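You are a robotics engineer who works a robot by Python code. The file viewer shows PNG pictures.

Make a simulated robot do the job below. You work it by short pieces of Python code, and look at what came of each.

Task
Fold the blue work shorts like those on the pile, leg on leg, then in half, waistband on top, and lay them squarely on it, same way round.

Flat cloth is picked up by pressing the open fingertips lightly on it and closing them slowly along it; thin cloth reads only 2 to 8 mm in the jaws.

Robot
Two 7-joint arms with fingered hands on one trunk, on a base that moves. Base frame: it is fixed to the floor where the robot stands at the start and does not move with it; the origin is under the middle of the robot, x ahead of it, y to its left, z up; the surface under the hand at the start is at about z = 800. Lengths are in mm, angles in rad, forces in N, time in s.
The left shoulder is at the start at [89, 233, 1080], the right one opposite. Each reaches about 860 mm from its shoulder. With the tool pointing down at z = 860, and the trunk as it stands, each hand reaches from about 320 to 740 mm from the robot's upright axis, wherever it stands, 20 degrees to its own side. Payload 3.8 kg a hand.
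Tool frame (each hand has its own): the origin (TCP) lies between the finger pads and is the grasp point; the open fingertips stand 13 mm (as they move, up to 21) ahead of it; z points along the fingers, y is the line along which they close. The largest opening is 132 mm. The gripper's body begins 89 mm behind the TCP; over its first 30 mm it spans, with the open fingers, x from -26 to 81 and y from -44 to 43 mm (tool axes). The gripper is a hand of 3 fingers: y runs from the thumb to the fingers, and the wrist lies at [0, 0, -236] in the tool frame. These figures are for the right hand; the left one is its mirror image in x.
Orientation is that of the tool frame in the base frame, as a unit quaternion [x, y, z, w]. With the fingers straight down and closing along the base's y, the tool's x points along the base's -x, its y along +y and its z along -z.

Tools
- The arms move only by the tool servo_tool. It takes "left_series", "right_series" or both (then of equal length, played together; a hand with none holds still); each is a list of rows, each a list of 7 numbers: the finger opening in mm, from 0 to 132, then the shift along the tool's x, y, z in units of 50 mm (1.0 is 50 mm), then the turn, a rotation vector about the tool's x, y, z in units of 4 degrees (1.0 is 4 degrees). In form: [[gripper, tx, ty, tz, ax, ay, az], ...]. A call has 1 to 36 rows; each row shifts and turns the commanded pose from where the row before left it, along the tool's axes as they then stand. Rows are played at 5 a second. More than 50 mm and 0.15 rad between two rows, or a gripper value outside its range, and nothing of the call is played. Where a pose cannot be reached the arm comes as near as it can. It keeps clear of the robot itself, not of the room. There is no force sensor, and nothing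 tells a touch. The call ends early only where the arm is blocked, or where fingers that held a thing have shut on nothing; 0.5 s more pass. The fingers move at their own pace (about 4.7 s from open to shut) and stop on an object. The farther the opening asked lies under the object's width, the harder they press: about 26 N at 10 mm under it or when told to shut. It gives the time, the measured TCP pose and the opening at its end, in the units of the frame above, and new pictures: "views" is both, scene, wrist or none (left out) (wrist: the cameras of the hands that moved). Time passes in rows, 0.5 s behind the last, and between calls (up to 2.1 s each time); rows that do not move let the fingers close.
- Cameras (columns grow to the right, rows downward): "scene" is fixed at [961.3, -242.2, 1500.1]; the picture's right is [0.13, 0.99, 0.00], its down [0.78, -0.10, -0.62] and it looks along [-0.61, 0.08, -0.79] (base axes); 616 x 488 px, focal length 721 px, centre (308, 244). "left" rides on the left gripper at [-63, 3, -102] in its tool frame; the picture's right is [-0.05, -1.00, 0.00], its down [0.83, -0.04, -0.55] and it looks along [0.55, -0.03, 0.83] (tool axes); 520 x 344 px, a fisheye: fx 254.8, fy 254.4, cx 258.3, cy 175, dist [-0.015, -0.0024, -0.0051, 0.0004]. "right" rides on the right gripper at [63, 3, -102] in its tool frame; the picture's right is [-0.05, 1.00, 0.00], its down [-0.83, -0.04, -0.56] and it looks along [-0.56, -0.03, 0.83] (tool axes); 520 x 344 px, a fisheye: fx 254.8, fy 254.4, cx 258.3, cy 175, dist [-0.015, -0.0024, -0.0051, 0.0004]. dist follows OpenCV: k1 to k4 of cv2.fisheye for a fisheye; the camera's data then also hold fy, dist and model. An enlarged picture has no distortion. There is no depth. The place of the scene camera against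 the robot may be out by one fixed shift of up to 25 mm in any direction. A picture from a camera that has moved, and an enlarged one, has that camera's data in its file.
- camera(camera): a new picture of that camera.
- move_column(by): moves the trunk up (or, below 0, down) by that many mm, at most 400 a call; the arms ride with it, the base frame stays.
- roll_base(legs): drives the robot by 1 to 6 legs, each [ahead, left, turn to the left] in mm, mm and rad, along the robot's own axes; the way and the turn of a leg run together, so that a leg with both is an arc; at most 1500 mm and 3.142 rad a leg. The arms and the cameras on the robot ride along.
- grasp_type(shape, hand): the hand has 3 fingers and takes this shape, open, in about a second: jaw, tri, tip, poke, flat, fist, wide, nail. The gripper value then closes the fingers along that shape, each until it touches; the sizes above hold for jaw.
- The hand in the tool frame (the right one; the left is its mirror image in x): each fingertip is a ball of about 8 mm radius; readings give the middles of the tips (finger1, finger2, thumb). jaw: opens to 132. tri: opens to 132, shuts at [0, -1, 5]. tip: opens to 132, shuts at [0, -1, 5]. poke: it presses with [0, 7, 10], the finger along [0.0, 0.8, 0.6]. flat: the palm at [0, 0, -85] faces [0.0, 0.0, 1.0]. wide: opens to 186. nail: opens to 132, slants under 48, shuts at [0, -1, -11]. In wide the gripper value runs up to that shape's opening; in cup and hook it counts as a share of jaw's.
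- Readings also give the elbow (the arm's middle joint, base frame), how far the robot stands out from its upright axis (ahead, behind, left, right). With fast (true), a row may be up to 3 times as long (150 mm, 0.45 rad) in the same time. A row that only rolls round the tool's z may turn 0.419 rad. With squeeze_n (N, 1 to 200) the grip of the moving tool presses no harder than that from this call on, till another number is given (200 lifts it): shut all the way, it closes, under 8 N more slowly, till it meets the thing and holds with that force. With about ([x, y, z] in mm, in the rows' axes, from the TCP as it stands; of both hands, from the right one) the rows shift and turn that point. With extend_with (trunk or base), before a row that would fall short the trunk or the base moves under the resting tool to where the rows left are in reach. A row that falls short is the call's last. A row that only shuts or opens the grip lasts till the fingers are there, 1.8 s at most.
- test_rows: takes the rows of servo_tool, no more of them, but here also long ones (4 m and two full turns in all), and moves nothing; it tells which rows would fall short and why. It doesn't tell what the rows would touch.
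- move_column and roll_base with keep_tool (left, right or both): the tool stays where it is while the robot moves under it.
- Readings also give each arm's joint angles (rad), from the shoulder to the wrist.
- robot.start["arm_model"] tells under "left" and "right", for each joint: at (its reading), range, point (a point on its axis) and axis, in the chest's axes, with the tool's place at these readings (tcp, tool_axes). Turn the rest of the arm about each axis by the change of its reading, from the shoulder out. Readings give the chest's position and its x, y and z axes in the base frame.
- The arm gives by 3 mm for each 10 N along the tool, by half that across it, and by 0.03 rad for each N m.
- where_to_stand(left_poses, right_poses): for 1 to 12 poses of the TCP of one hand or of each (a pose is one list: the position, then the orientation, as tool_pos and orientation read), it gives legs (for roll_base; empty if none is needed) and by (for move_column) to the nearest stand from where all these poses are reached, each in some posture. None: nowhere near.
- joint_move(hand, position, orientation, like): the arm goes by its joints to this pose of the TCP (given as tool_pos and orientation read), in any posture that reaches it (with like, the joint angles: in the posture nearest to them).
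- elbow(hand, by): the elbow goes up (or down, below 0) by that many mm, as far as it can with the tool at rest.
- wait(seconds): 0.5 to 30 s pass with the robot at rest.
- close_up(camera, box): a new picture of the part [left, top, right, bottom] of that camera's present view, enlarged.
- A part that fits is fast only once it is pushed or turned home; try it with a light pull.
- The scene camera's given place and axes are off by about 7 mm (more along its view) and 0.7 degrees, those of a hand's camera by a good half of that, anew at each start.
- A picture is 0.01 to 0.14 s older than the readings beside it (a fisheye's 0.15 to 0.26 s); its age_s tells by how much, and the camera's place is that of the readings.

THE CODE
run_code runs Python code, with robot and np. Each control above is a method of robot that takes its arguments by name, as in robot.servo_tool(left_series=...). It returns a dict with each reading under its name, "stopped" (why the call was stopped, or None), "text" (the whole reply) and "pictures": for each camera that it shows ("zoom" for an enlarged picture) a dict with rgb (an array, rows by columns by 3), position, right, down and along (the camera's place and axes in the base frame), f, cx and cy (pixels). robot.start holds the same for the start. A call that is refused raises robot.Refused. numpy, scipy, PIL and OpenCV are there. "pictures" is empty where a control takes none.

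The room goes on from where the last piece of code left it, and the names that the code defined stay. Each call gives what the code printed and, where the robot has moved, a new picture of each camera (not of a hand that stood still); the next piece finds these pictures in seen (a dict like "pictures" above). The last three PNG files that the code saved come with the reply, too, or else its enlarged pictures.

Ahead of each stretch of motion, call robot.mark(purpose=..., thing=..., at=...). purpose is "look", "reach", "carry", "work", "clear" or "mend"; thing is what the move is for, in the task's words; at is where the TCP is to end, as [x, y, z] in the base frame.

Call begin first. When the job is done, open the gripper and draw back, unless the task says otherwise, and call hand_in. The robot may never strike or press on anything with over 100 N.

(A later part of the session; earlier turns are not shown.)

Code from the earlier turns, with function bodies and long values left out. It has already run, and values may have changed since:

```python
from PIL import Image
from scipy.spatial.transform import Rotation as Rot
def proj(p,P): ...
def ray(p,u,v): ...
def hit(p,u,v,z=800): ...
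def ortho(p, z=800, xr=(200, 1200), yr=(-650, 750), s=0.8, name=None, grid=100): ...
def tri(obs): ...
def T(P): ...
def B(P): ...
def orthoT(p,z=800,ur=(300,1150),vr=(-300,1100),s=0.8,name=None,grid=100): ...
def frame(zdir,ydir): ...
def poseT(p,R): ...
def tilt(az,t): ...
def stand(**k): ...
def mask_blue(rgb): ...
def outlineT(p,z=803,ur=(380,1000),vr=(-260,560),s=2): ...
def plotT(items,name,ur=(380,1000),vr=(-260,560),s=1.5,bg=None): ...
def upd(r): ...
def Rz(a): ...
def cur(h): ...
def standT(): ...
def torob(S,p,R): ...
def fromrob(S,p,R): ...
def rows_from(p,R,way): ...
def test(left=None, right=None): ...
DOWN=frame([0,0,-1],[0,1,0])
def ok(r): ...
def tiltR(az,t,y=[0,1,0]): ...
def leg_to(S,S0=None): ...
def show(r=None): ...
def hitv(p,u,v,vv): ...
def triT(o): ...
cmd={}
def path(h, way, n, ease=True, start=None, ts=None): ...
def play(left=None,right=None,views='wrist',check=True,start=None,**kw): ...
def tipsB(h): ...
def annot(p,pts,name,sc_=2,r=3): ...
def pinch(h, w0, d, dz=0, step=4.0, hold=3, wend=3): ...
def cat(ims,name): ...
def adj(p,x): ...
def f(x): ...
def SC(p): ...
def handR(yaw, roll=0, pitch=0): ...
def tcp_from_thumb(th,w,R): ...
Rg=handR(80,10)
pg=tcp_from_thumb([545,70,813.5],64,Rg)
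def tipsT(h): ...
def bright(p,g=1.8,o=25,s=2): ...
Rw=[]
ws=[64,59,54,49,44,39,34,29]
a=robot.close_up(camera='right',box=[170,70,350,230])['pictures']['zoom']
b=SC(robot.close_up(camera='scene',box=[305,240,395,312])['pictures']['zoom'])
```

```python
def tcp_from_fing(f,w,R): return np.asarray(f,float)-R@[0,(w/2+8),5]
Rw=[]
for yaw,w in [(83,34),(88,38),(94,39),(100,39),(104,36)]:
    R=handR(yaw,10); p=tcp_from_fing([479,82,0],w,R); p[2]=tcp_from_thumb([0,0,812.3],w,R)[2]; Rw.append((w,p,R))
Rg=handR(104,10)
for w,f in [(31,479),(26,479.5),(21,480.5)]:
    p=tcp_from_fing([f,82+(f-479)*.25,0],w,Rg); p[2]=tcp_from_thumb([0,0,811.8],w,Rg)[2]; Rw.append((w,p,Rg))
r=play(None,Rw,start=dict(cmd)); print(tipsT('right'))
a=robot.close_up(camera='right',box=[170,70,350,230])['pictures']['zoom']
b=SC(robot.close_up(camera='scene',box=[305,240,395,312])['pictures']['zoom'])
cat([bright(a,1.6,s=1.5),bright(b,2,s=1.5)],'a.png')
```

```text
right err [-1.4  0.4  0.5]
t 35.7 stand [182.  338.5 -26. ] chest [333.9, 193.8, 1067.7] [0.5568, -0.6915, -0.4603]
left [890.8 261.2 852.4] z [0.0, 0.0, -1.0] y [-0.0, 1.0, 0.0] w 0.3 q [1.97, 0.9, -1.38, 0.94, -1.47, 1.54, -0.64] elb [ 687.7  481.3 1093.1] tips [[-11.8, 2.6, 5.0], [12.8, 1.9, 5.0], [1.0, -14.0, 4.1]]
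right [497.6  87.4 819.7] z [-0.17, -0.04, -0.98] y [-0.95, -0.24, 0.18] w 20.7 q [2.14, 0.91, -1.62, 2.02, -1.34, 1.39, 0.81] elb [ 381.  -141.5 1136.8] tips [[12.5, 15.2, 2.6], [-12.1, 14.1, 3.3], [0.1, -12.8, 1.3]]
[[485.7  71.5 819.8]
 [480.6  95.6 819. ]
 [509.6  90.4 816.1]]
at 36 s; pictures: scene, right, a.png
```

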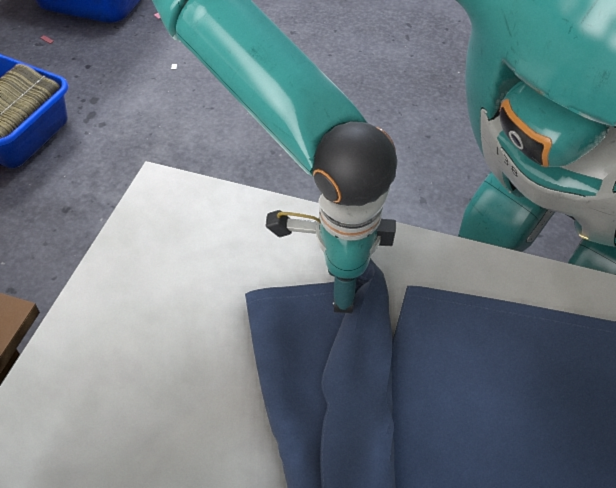

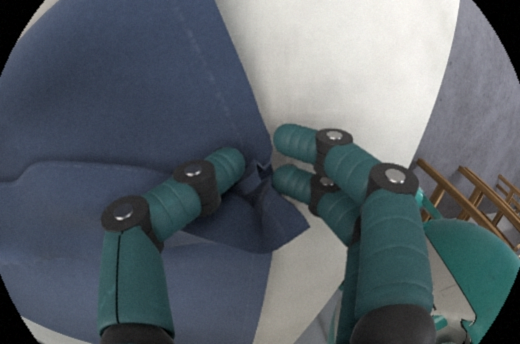

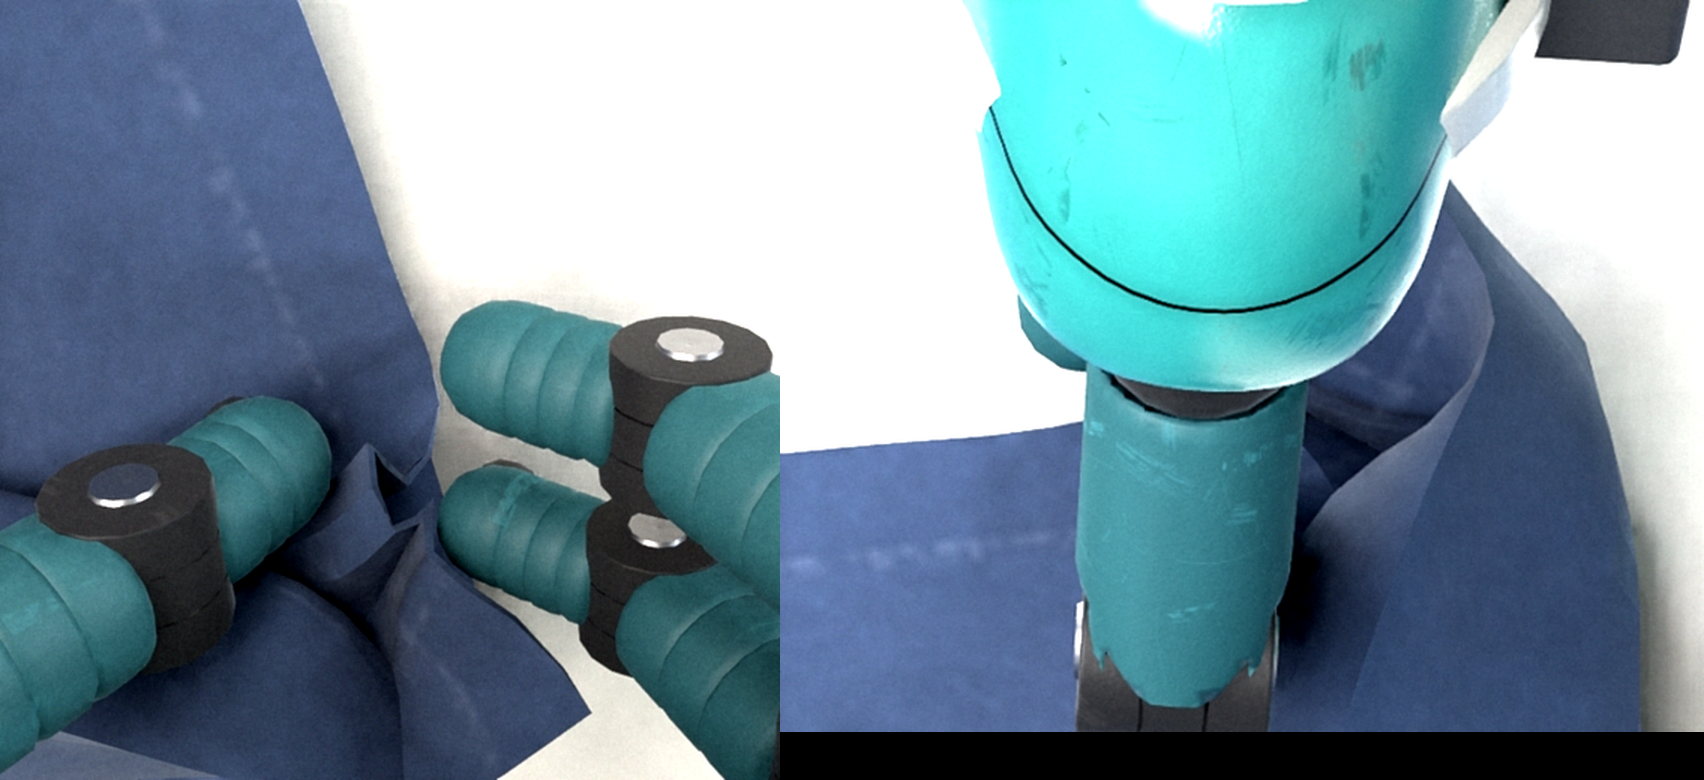

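```python
for z in (808,814,820): print(z,'corner',T(hit(a,249,297,z)),'pleat',T(hit(a,281,348,z)))
p,R=cmd['right']
Rg=handR(90,10)
Rw=[(26,p+[2,0,0],R),(32,p+[3,-1,3],R),(38,p+[4,-2,12],R),(44,p+[4,-2,26],handR(101,10)),(50,p+[3,4,40],handR(95,10)),(54,p+[2,14,46],Rg),(56,p+[1,18,46],Rg)]
r=play(None,Rw,start=dict(cmd),views='both'); print(tipsT('right'))
a6=robot.close_up(camera='right',box=[170,50,350,230])['pictures']['zoom']
b6=SC(robot.close_up(camera='scene',box=[305,240,415,327])['pictures']['zoom'])
cat([bright(a6,1.6,s=1.5),bright(b6,2,s=1.5)],'a.png')
```

```text
808 corner [496.   91.2 808. ] pleat [486.7 102.8 808. ]
814 corner [497.7  88.  814. ] pleat [488.9  99.  814. ]
820 corner [499.3  84.8 820. ] pleat [491.1  95.1 820. ]
right err [-1.   0.3  0.8]
t 37.6 stand [182.  338.5 -26. ] chest [333.8, 193.8, 1067.7] [0.5568, -0.6915, -0.4603]
left [890.8 261.2 852.4] z [0.0, 0.0, -1.0] y [-0.0, 1.0, 0.0] w 0.3 q [1.97, 0.9, -1.38, 0.94, -1.47, 1.54, -0.64] elb [ 687.7  481.3 1093.1] tips [[-11.8, 2.6, 5.0], [12.8, 1.9, 5.0], [1.0, -14.0, 4.1]]
right [499.  105.3 866. ] z [-0.18, -0.0, -0.98] y [-0.98, -0.0, 0.18] w 55.1 q [2.22, 0.92, -1.57, 2.01, -1.22, 1.43, 1.05] elb [ 378.  -137.7 1161.1] tips [[12.7, 34.7, 4.7], [-11.6, 35.4, 5.1], [0.4, -38.0, 3.5]]
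[[464.1  92.6 867.5]
 [463.3 116.9 867.3]
 [535.8 105.  855.8]]
at 38 s; pictures: scene, right, a.png
```

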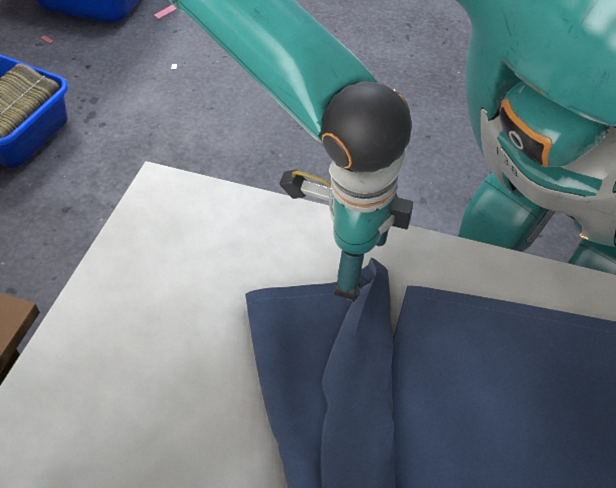

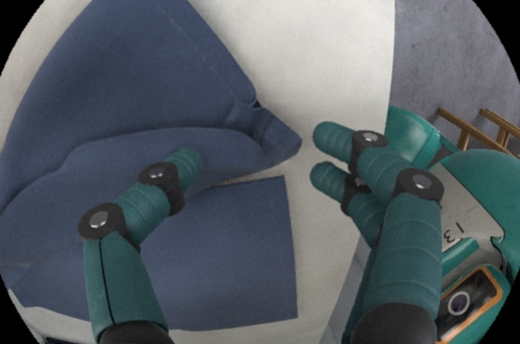

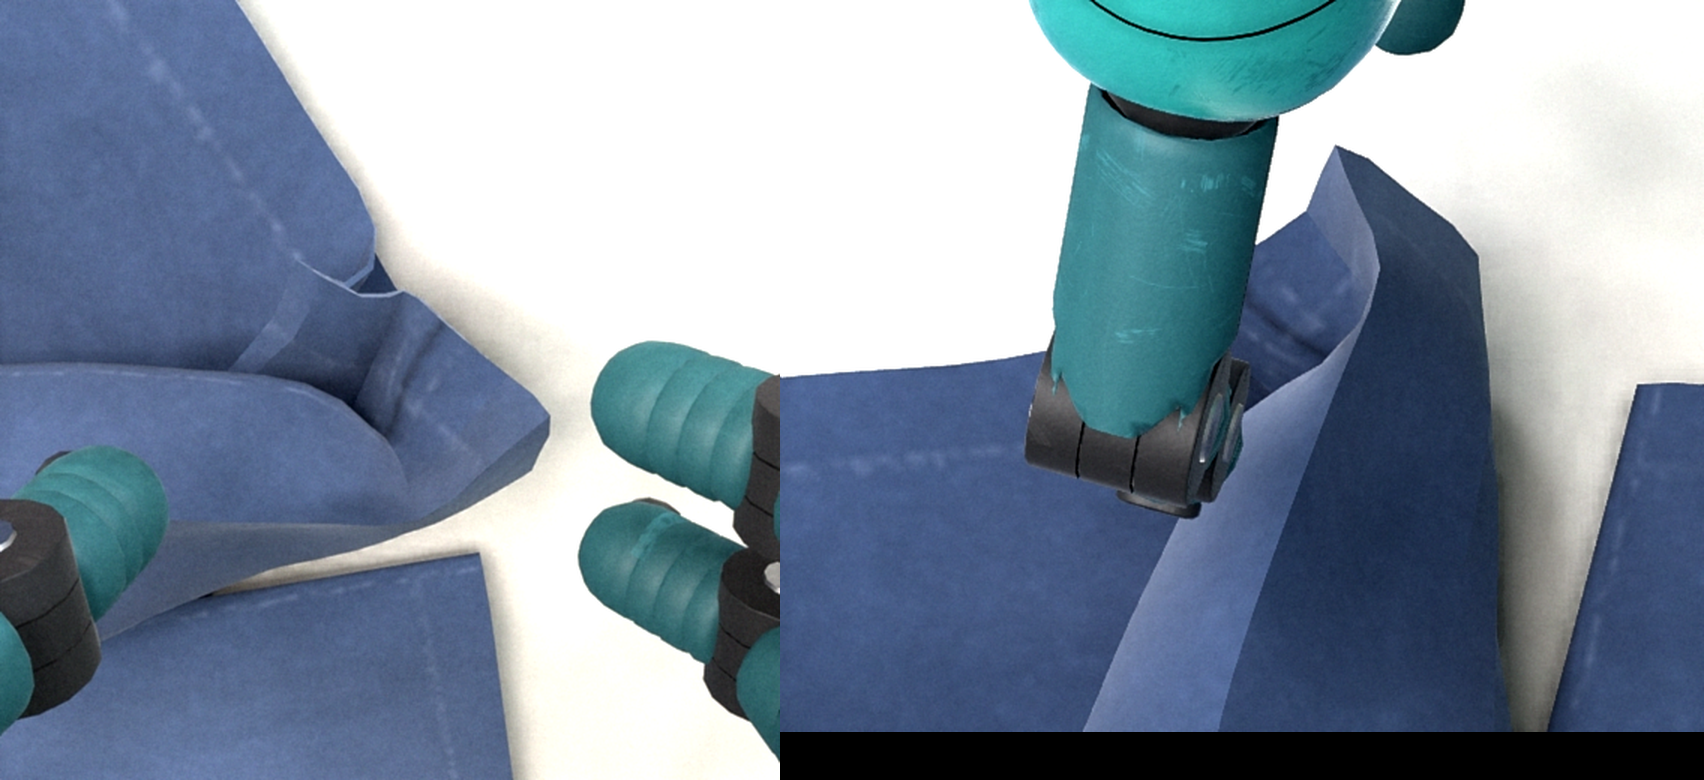

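```python
print('crest',triT([(a6,366,277),(b6,371,97)]))
print('corner',triT([(a6,198,173),(a,249,297)]))
for z in (806,812,818,824): print(z,'corner',T(hit(a6,198,173,z)),'seam',T(hit(a6,152,246,z)),'pleat',T(hit(a6,270,194,z)),'pleat in',T(hit(a6,240,272,z)),'overhang',T(hit(a6,150,246,z)))
orthoT(a6,z=812,ur=(440,580),vr=(40,190),s=6,grid=10,name='a.png')
```

```text
crest (array([467. , 110.5, 834.5]), array([0.7, 0.7]))
corner (array([501.6,  84.3, 823.3]), array([1.9, 1.9]))
806 corner [501.7  90.8 806. ] seam [515.7 108.6 806. ] pleat [483.5  98.1 806. ] pleat in [492.8 119.2 806. ] overhang [516.2 108.6 806. ]
812 corner [502.2  89.  812. ] seam [515.7 106.2 812. ] pleat [484.7  96.1 812. ] pleat in [493.6 116.4 812. ] overhang [516.2 106.1 812. ]
818 corner [502.6  87.2 818. ] seam [515.6 103.7 818. ] pleat [485.8  94.  818. ] pleat in [494.4 113.5 818. ] overhang [516.1 103.7 818. ]
824 corner [503.1  85.4 824. ] seam [515.5 101.3 824. ] pleat [486.9  92.  824. ] pleat in [495.2 110.7 824. ] overhang [516.  101.2 824. ]
at 38 s; pictures: a.png
```

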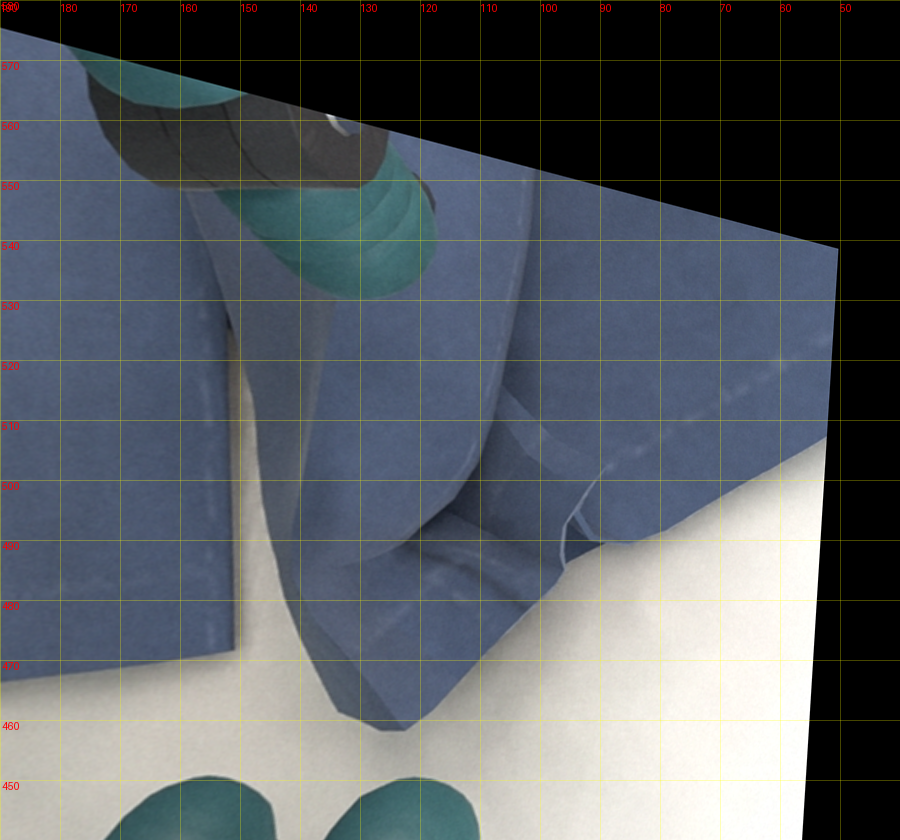

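```python
Rg=handR(90,8)
p1=tcp_from_thumb([516,109,814],47,Rg); print(p1)
Rw=path('right',[(47,p1+[0,0,28],Rg),(47,p1,Rg)],7,start=cmd['right'])
for w in (42,37,32,27,22):
    s=(47-w)/25; Rw.append((w,tcp_from_thumb([516-6*s,109,813.5-s],w,Rg),Rg))
r=play(None,Rw,start=dict(cmd)); print(tipsT('right'))
a=robot.close_up(camera='right',box=[170,70,350,230])['pictures']['zoom']
b=SC(robot.close_up(camera='scene',box=[325,235,425,315])['pictures']['zoom'])
cat([bright(a,1.6,s=1.5),bright(b,2,s=1.5)],'a.png')
```

```text
[484.4 109.  822.6]
right err [-1.9  0.1  0.5]
t 40.5 stand [182.  338.5 -26. ] chest [333.8, 193.8, 1067.6] [0.5567, -0.6915, -0.4603]
left [890.7 261.2 852.4] z [0.0, 0.0, -1.0] y [-0.0, 1.0, 0.0] w 0.3 q [1.97, 0.9, -1.38, 0.94, -1.47, 1.54, -0.64] elb [ 687.7  481.3 1093.1] tips [[-11.8, 2.6, 5.0], [12.8, 1.9, 5.0], [1.0, -14.0, 4.1]]
right [488.9 109.1 819.8] z [-0.15, 0.0, -0.99] y [-0.99, -0.0, 0.15] w 24.5 q [2.16, 0.9, -1.63, 2.08, -1.35, 1.32, 1.12] elb [ 381.9 -139.  1142. ] tips [[12.0, 17.3, 2.7], [-11.6, 16.8, 4.6], [0.0, -14.5, 2.2]]
[[471.4  97.1 819.6]
 [471.6 120.7 817.7]
 [502.9 109.1 815.5]]
at 41 s; pictures: scene, right, a.png
```

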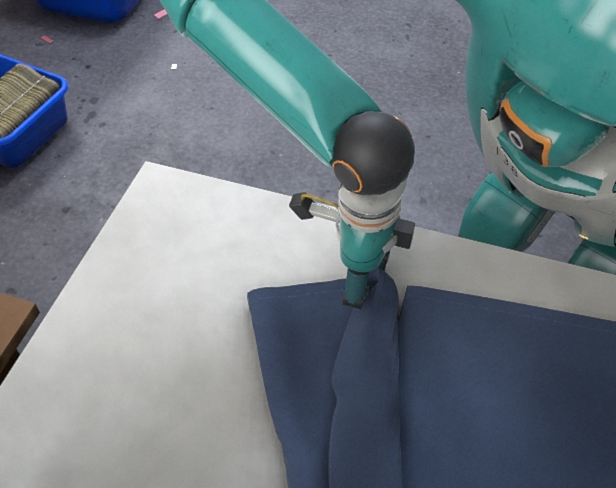

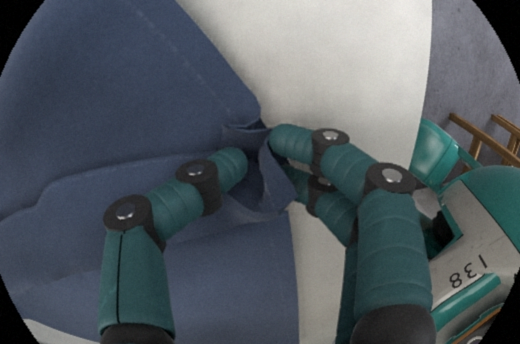

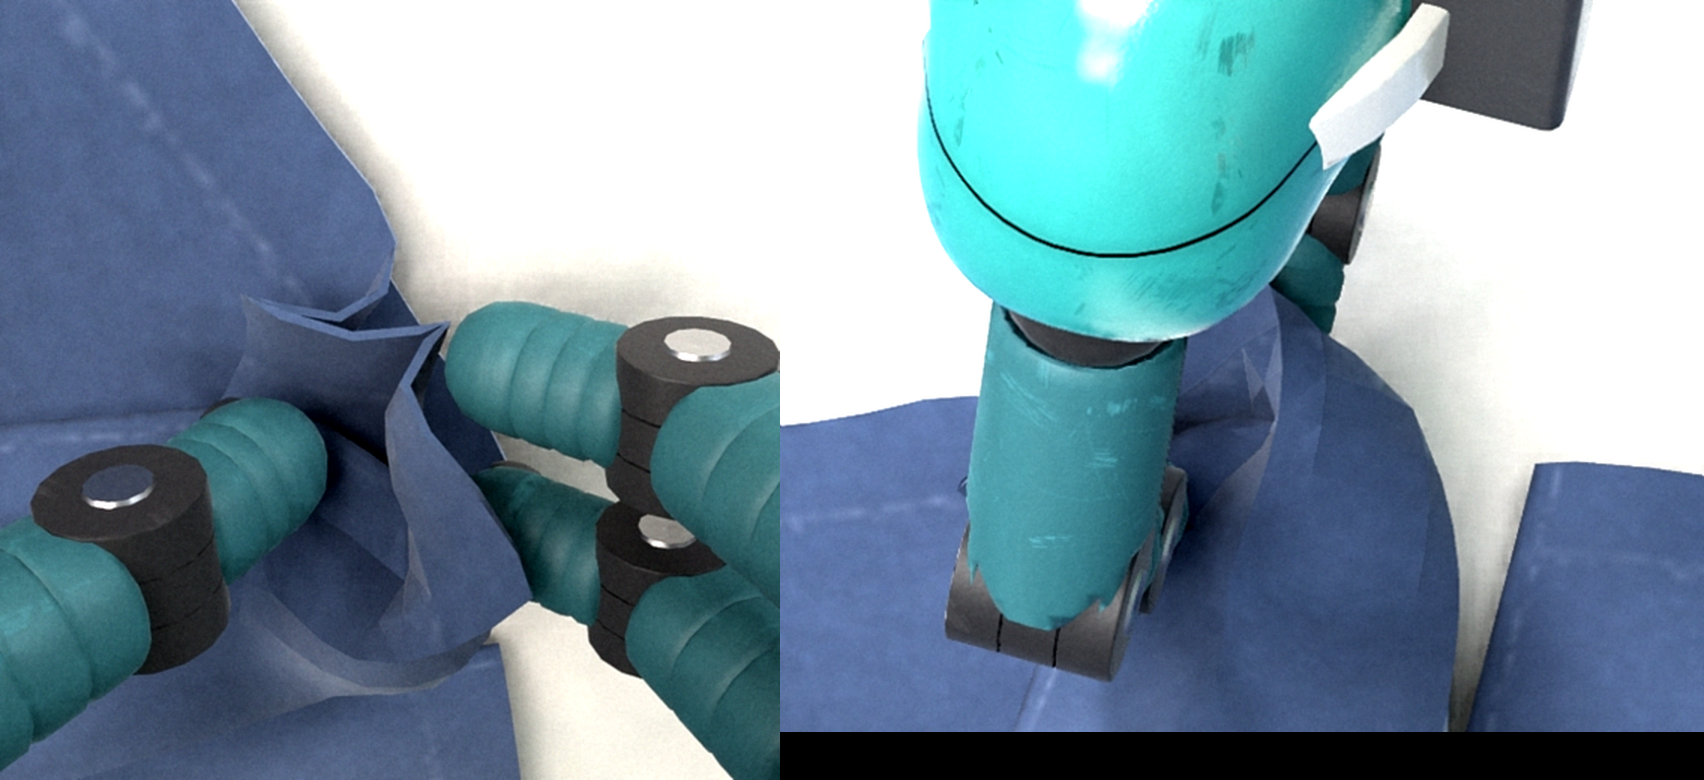

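```python
p,R=cmd['right']
Rw=[(17,p+[0,0,-1],R),(12.5,p+[-0.5,0,-1.5],R)]+[(0,p+[-1,0,-1.5],R)]*4
r=play(None,Rw,start=dict(cmd),squeeze_n=8); print(tipsT('right'))
a=robot.close_up(camera='right',box=[190,80,340,220])['pictures']['zoom']
bright(a,1.6,s=1.8).save('a.png')
```

```text
right err [-1.3  0.   0.9]
t 43.0 stand [182.  338.5 -26. ] chest [333.8, 193.8, 1067.6] [0.5567, -0.6915, -0.4603]
left [890.7 261.2 852.4] z [0.0, 0.0, -1.0] y [-0.0, 1.0, 0.0] w 0.3 q [1.97, 0.9, -1.38, 0.94, -1.47, 1.54, -0.64] elb [ 687.7  481.3 1093.1] tips [[-11.8, 2.6, 5.0], [12.8, 1.9, 5.0], [1.0, -14.0, 4.1]]
right [488.5 109.  818.7] z [-0.15, 0.0, -0.99] y [-0.99, -0.0, 0.15] w 7.5 q [2.15, 0.9, -1.63, 2.08, -1.35, 1.32, 1.12] elb [ 382.5 -140.  1141.1] tips [[11.9, 7.1, 3.2], [-11.0, 7.7, 2.8], [-0.2, -8.5, 2.0]]
[[481.   97.1 816.5]
 [480.4 120.  817.1]
 [496.6 109.2 815.5]]
at 43 s; pictures: scene, right, a.png
```

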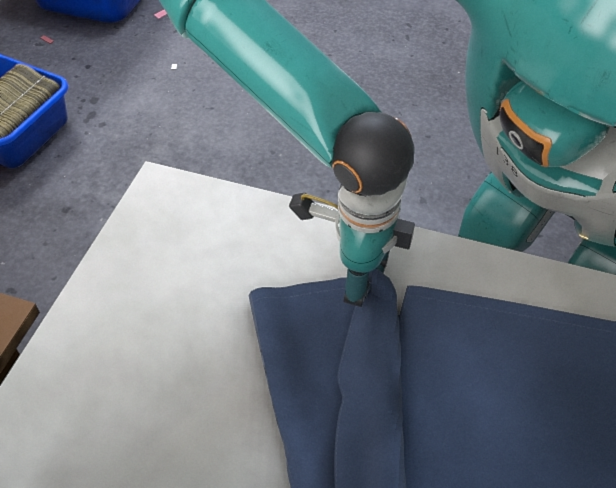

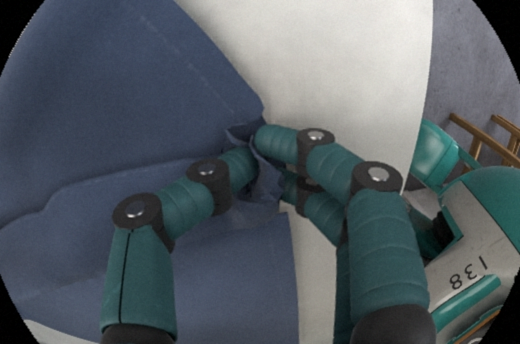

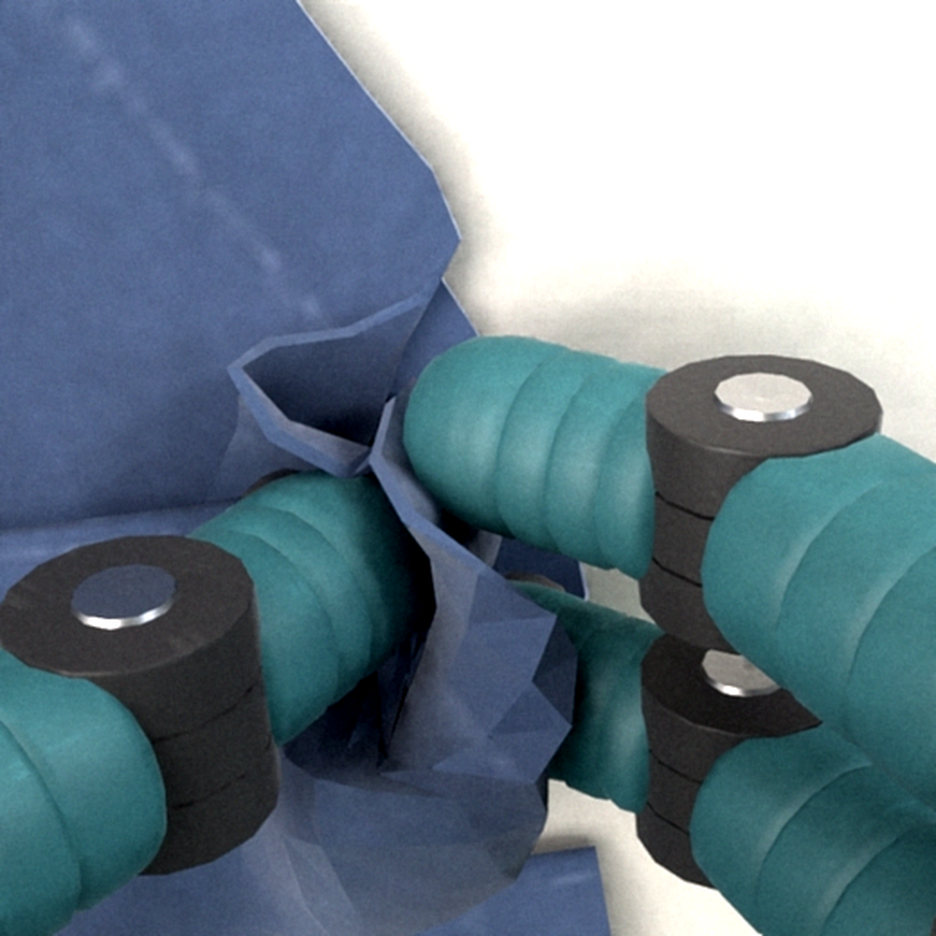

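```python
Sb=standT(); V90=handR(90,0)
for dS in ([0,0,0],[-15,60,0],[-20,100,0]):
    S=Sb+dS
    Lp=[(Sb,[891,255,865],DOWN),(Sb,[891,250,872],DOWN),(S,[891,255,872],tiltR(-40,12)),(S,[893,275,850],tiltR(-40,12)),(S,[895,285,825],tiltR(-40,15))]
    Rp=[(Sb,[495,115,950],V90),(Sb,[508,140,1088],V90),(S,[490,260,1020],V90),(S,[470,370,900],V90),(S,[462,420,828],V90)]
    print(dS,test(Lp,Rp)['text'].split('left fingertips')[0][:600])
```

```text
[0, 0, 0] every row is in reach

[-15, 60, 0] every row is in reach

[-20, 100, 0] every row is in reach
at 43 s; pictures: scene
```

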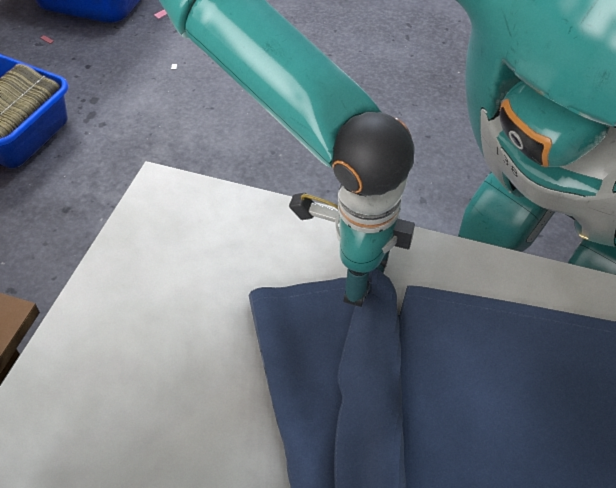

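```python
robot.mark(purpose='work',thing='blue work shorts: fold right leg onto left leg',at=B([462,420,828]).tolist())
Rw=path('right',[(0,[492,112,920],handR(90,4)),(0,[508,138,1082],V90)],16,start=cmd['right'])
Lw=path('left',[(0,[891,254,872],DOWN)],16,start=cmd['left'])
r=play(Lw,Rw,start=dict(cmd),views='both')
```

```text
left err [-2.   1.1  1. ]
right err [-0.9  0.9 -0.2]
t 46.7 stand [182.  338.5 -26. ] chest [334.1, 193.7, 1066.9] [0.5564, -0.691, -0.4615]
left [889.  255.1 873. ] z [0.0, 0.0, -1.0] y [-0.0, 1.0, 0.0] w 0.3 q [2.0, 0.89, -1.37, 0.92, -1.47, 1.58, -0.64] elb [ 687.3  475.3 1102. ] tips [[-11.8, 2.6, 5.0], [12.8, 1.9, 5.0], [1.0, -14.0, 4.1]]
right [ 507.1  138.9 1081.8] z [-0.01, 0.0, -1.0] y [-1.0, -0.0, 0.01] w 0.0 q [2.59, 0.95, -1.34, 1.84, -0.93, 1.69, 1.05] elb [ 342.1 -105.9 1266. ] tips [[11.5, 5.9, 3.5], [-11.9, 6.5, 4.4], [0.1, -7.0, 2.6]]
at 47 s; pictures: scene, right, left
```

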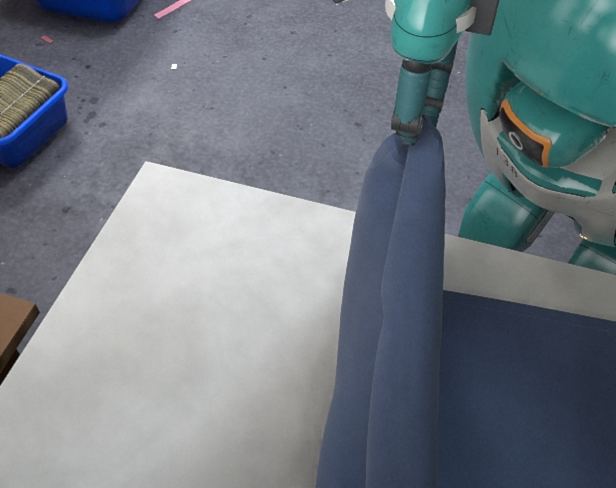

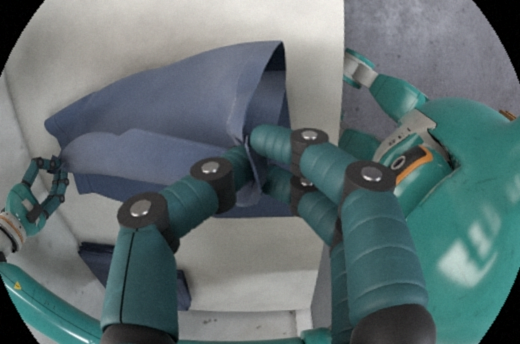

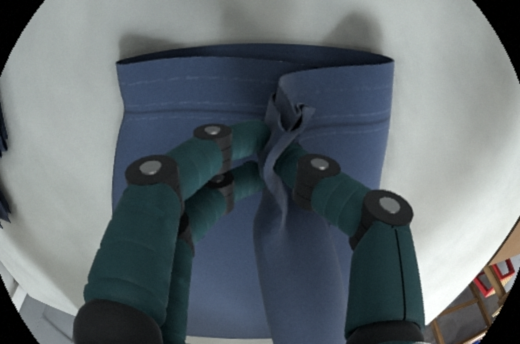

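```python
R7,L7,S7=r['pictures']['right'],r['pictures']['left'],SC(r['pictures']['scene'])
a=robot.close_up(camera='right',box=[120,25,340,240])['pictures']['zoom']
zp7=robot.close_up(camera='right',box=[70,230,200,320])['pictures']['zoom']
b=robot.close_up(camera='right',box=[200,100,320,220])['pictures']['zoom']
cat([bright(a,1.4,s=1.5),bright(b,1.5,s=1.5)],'a.png')
cat([orthoT(R7,z=802,ur=(380,1000),vr=(0,520),s=1.3,grid=50),orthoT(L7,z=805,ur=(380,1000),vr=(0,520),s=1.3,grid=50)],'b.png')
cat([zp7['rgb'],orthoT(R7,z=840,ur=(680,1100),vr=(520,950),s=1.3,grid=50)],'c.png')
```

```text
at 48 s; pictures: a.png, b.png, c.png
```

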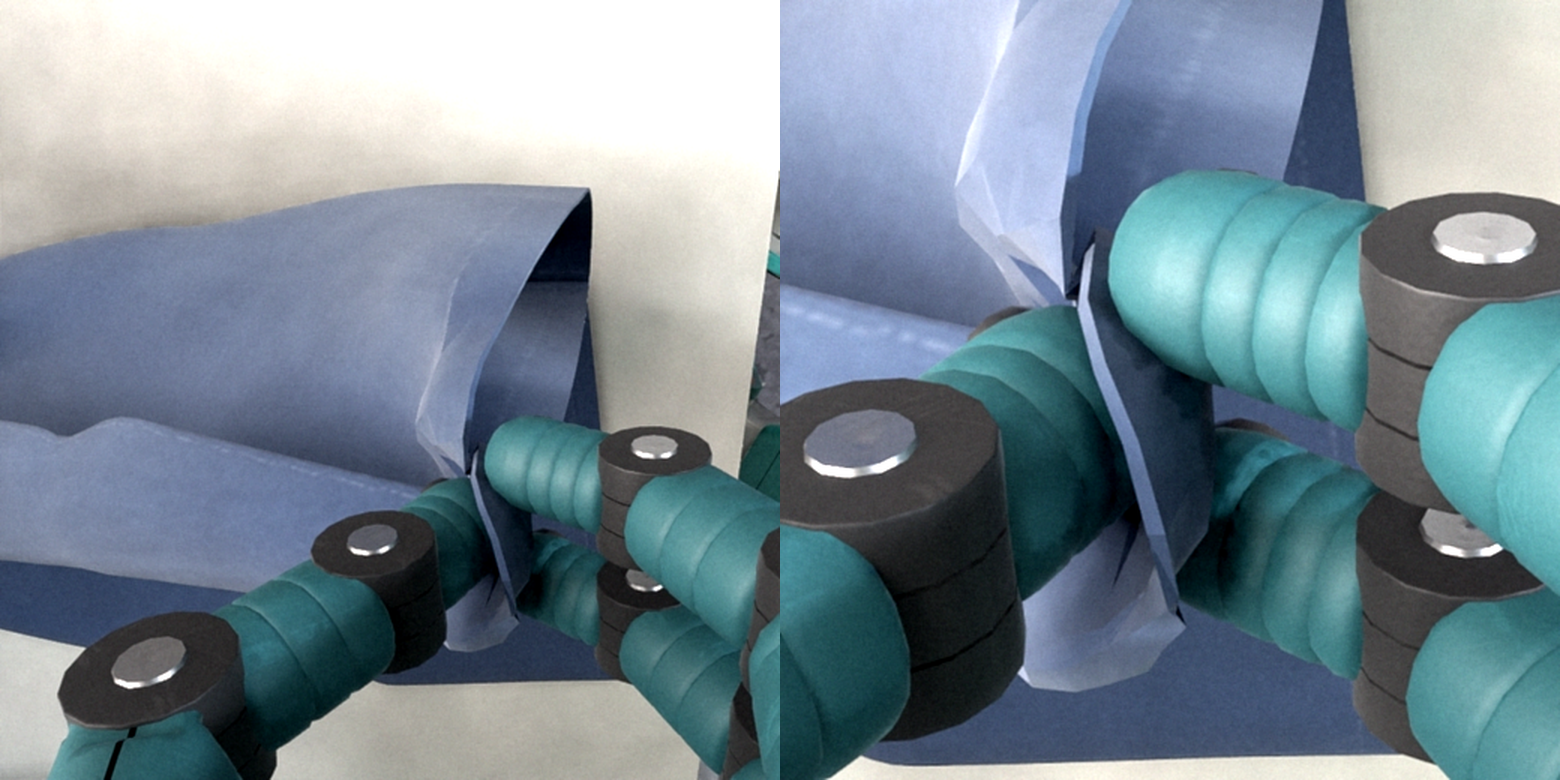

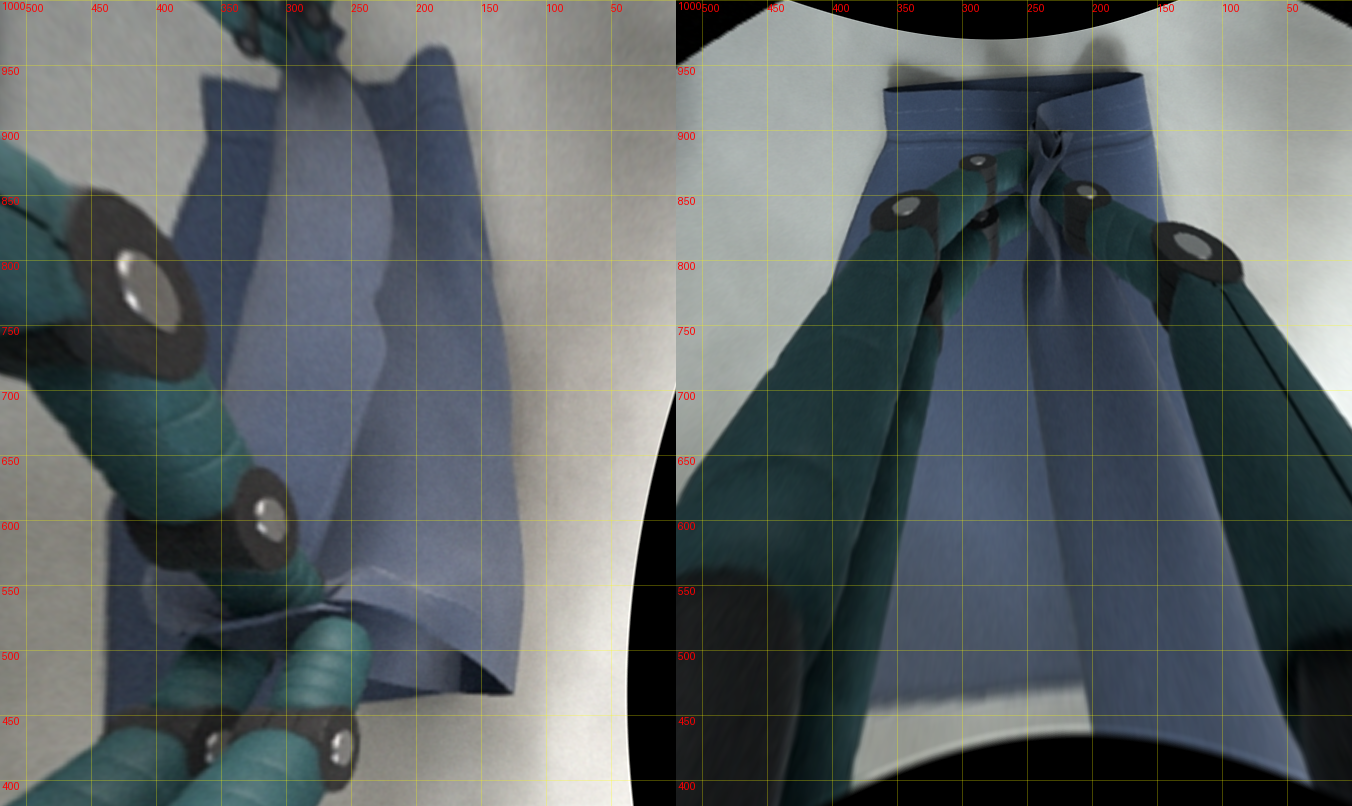

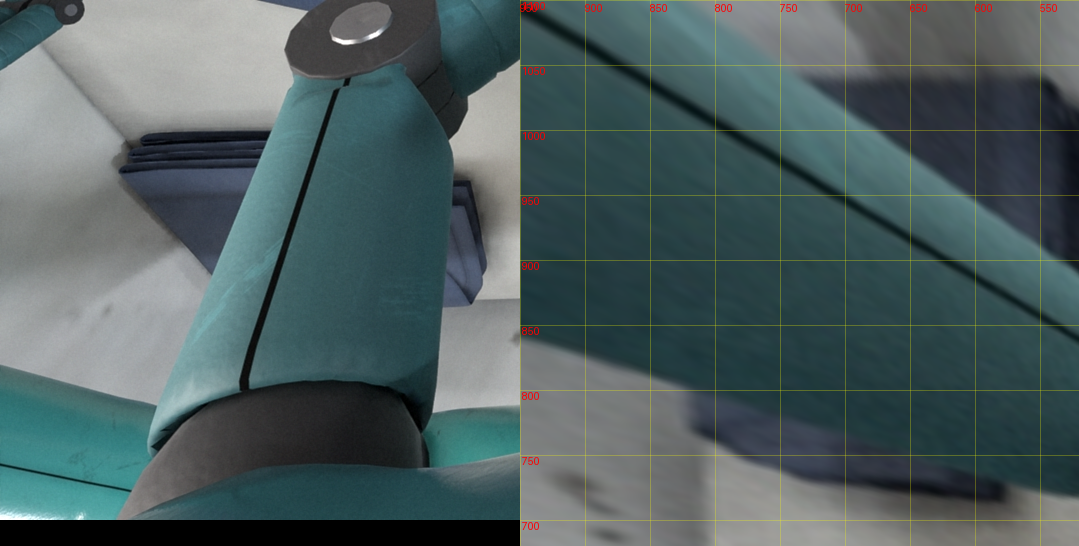

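```python
Rw=path('right',[(0,[478,255,1018],V90),(0,[468,365,908],V90),(0,[465,418,830],V90)],24,start=cmd['right'])
Lw=path('left',[(0,[895,262,865],DOWN),(0,[900,275,848],DOWN),(0,[903,281,826],DOWN)],24,start=cmd['left'],ts=[0,.36,.75,1])
r=play(Lw,Rw,start=dict(cmd),views='both')
if r:
    R8,L8,S8=r['pictures']['right'],r['pictures']['left'],SC(r['pictures']['scene'])
    zl8=robot.close_up(camera='left',box=[110,30,430,300])['pictures']['zoom']
    zr8=robot.close_up(camera='right',box=[40,20,340,260])['pictures']['zoom']
    cat([bright(zl8,1.5,s=1.5),bright(zr8,1.5,s=1.5)],'a.png')
```

```text
left err [-3.   1.7  0.3]
right err [-0.4 -0.1  0.2]
t 53.6 stand [182.  338.5 -26. ] chest [333.9, 193.8, 1068.0] [0.557, -0.6917, -0.4597]
left [900.  282.7 826.3] z [0.0, 0.0, -1.0] y [-0.0, 1.0, 0.0] w 0.3 q [1.91, 0.92, -1.38, 0.93, -1.48, 1.5, -0.68] elb [ 689.1  492.9 1080.1] tips [[-11.8, 2.6, 5.0], [12.7, 3.4, 5.3], [1.0, -14.0, 4.1]]
right [464.6 417.9 830.2] z [-0.0, -0.01, -1.0] y [-1.0, 0.0, 0.0] w 0.0 q [2.55, 0.03, -1.6, 1.72, -1.23, 1.12, 1.66] elb [ 459.1  146.6 1190. ] tips [[12.1, 5.2, 4.1], [-11.7, 5.2, 5.1], [0.1, -8.5, 4.4]]
at 54 s; pictures: scene, right, left, a.png
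```

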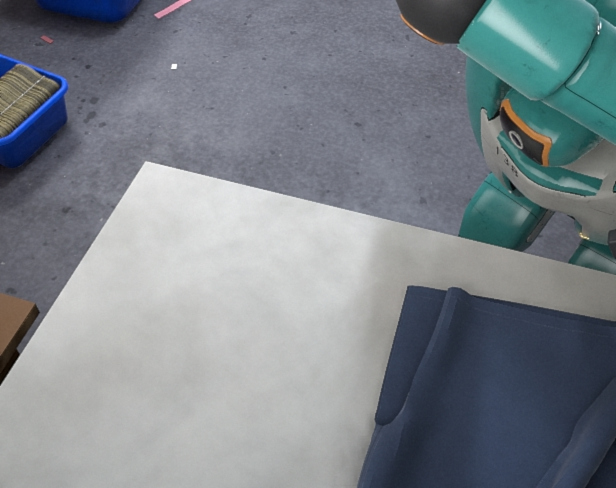

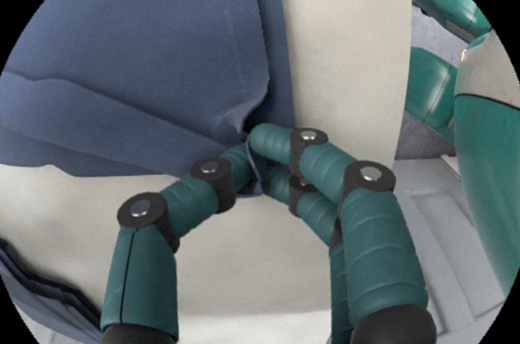

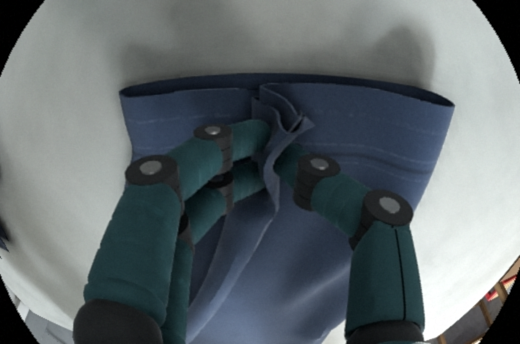

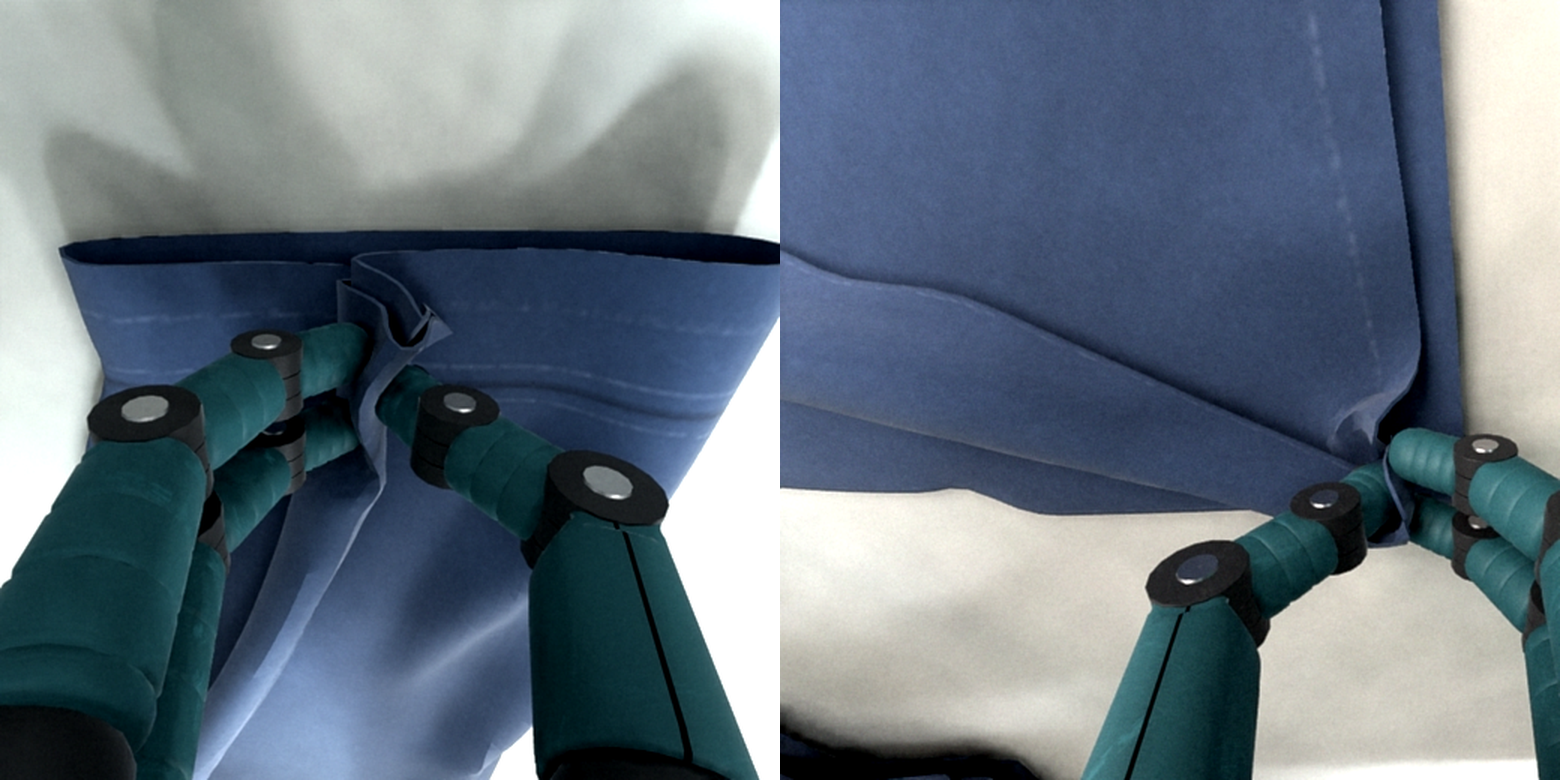

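```python
kw=dict(ur=(400,1000),vr=(100,500),s=1.5,grid=50)
cat([orthoT(S8,z=806,**kw),orthoT(R8,z=806,**kw),orthoT(L8,z=806,**kw)],'a.png')
zs8=SC(robot.close_up(camera='scene',box=[350,275,616,488])['pictures']['zoom'])
zr8b=robot.close_up(camera='right',box=[0,20,130,200])['pictures']['zoom']
cat([bright(zs8,2,s=1.4),bright(zr8b,1.5,s=1.4)],'b.png')
```

```text
at 54 s; pictures: a.png, b.png
```

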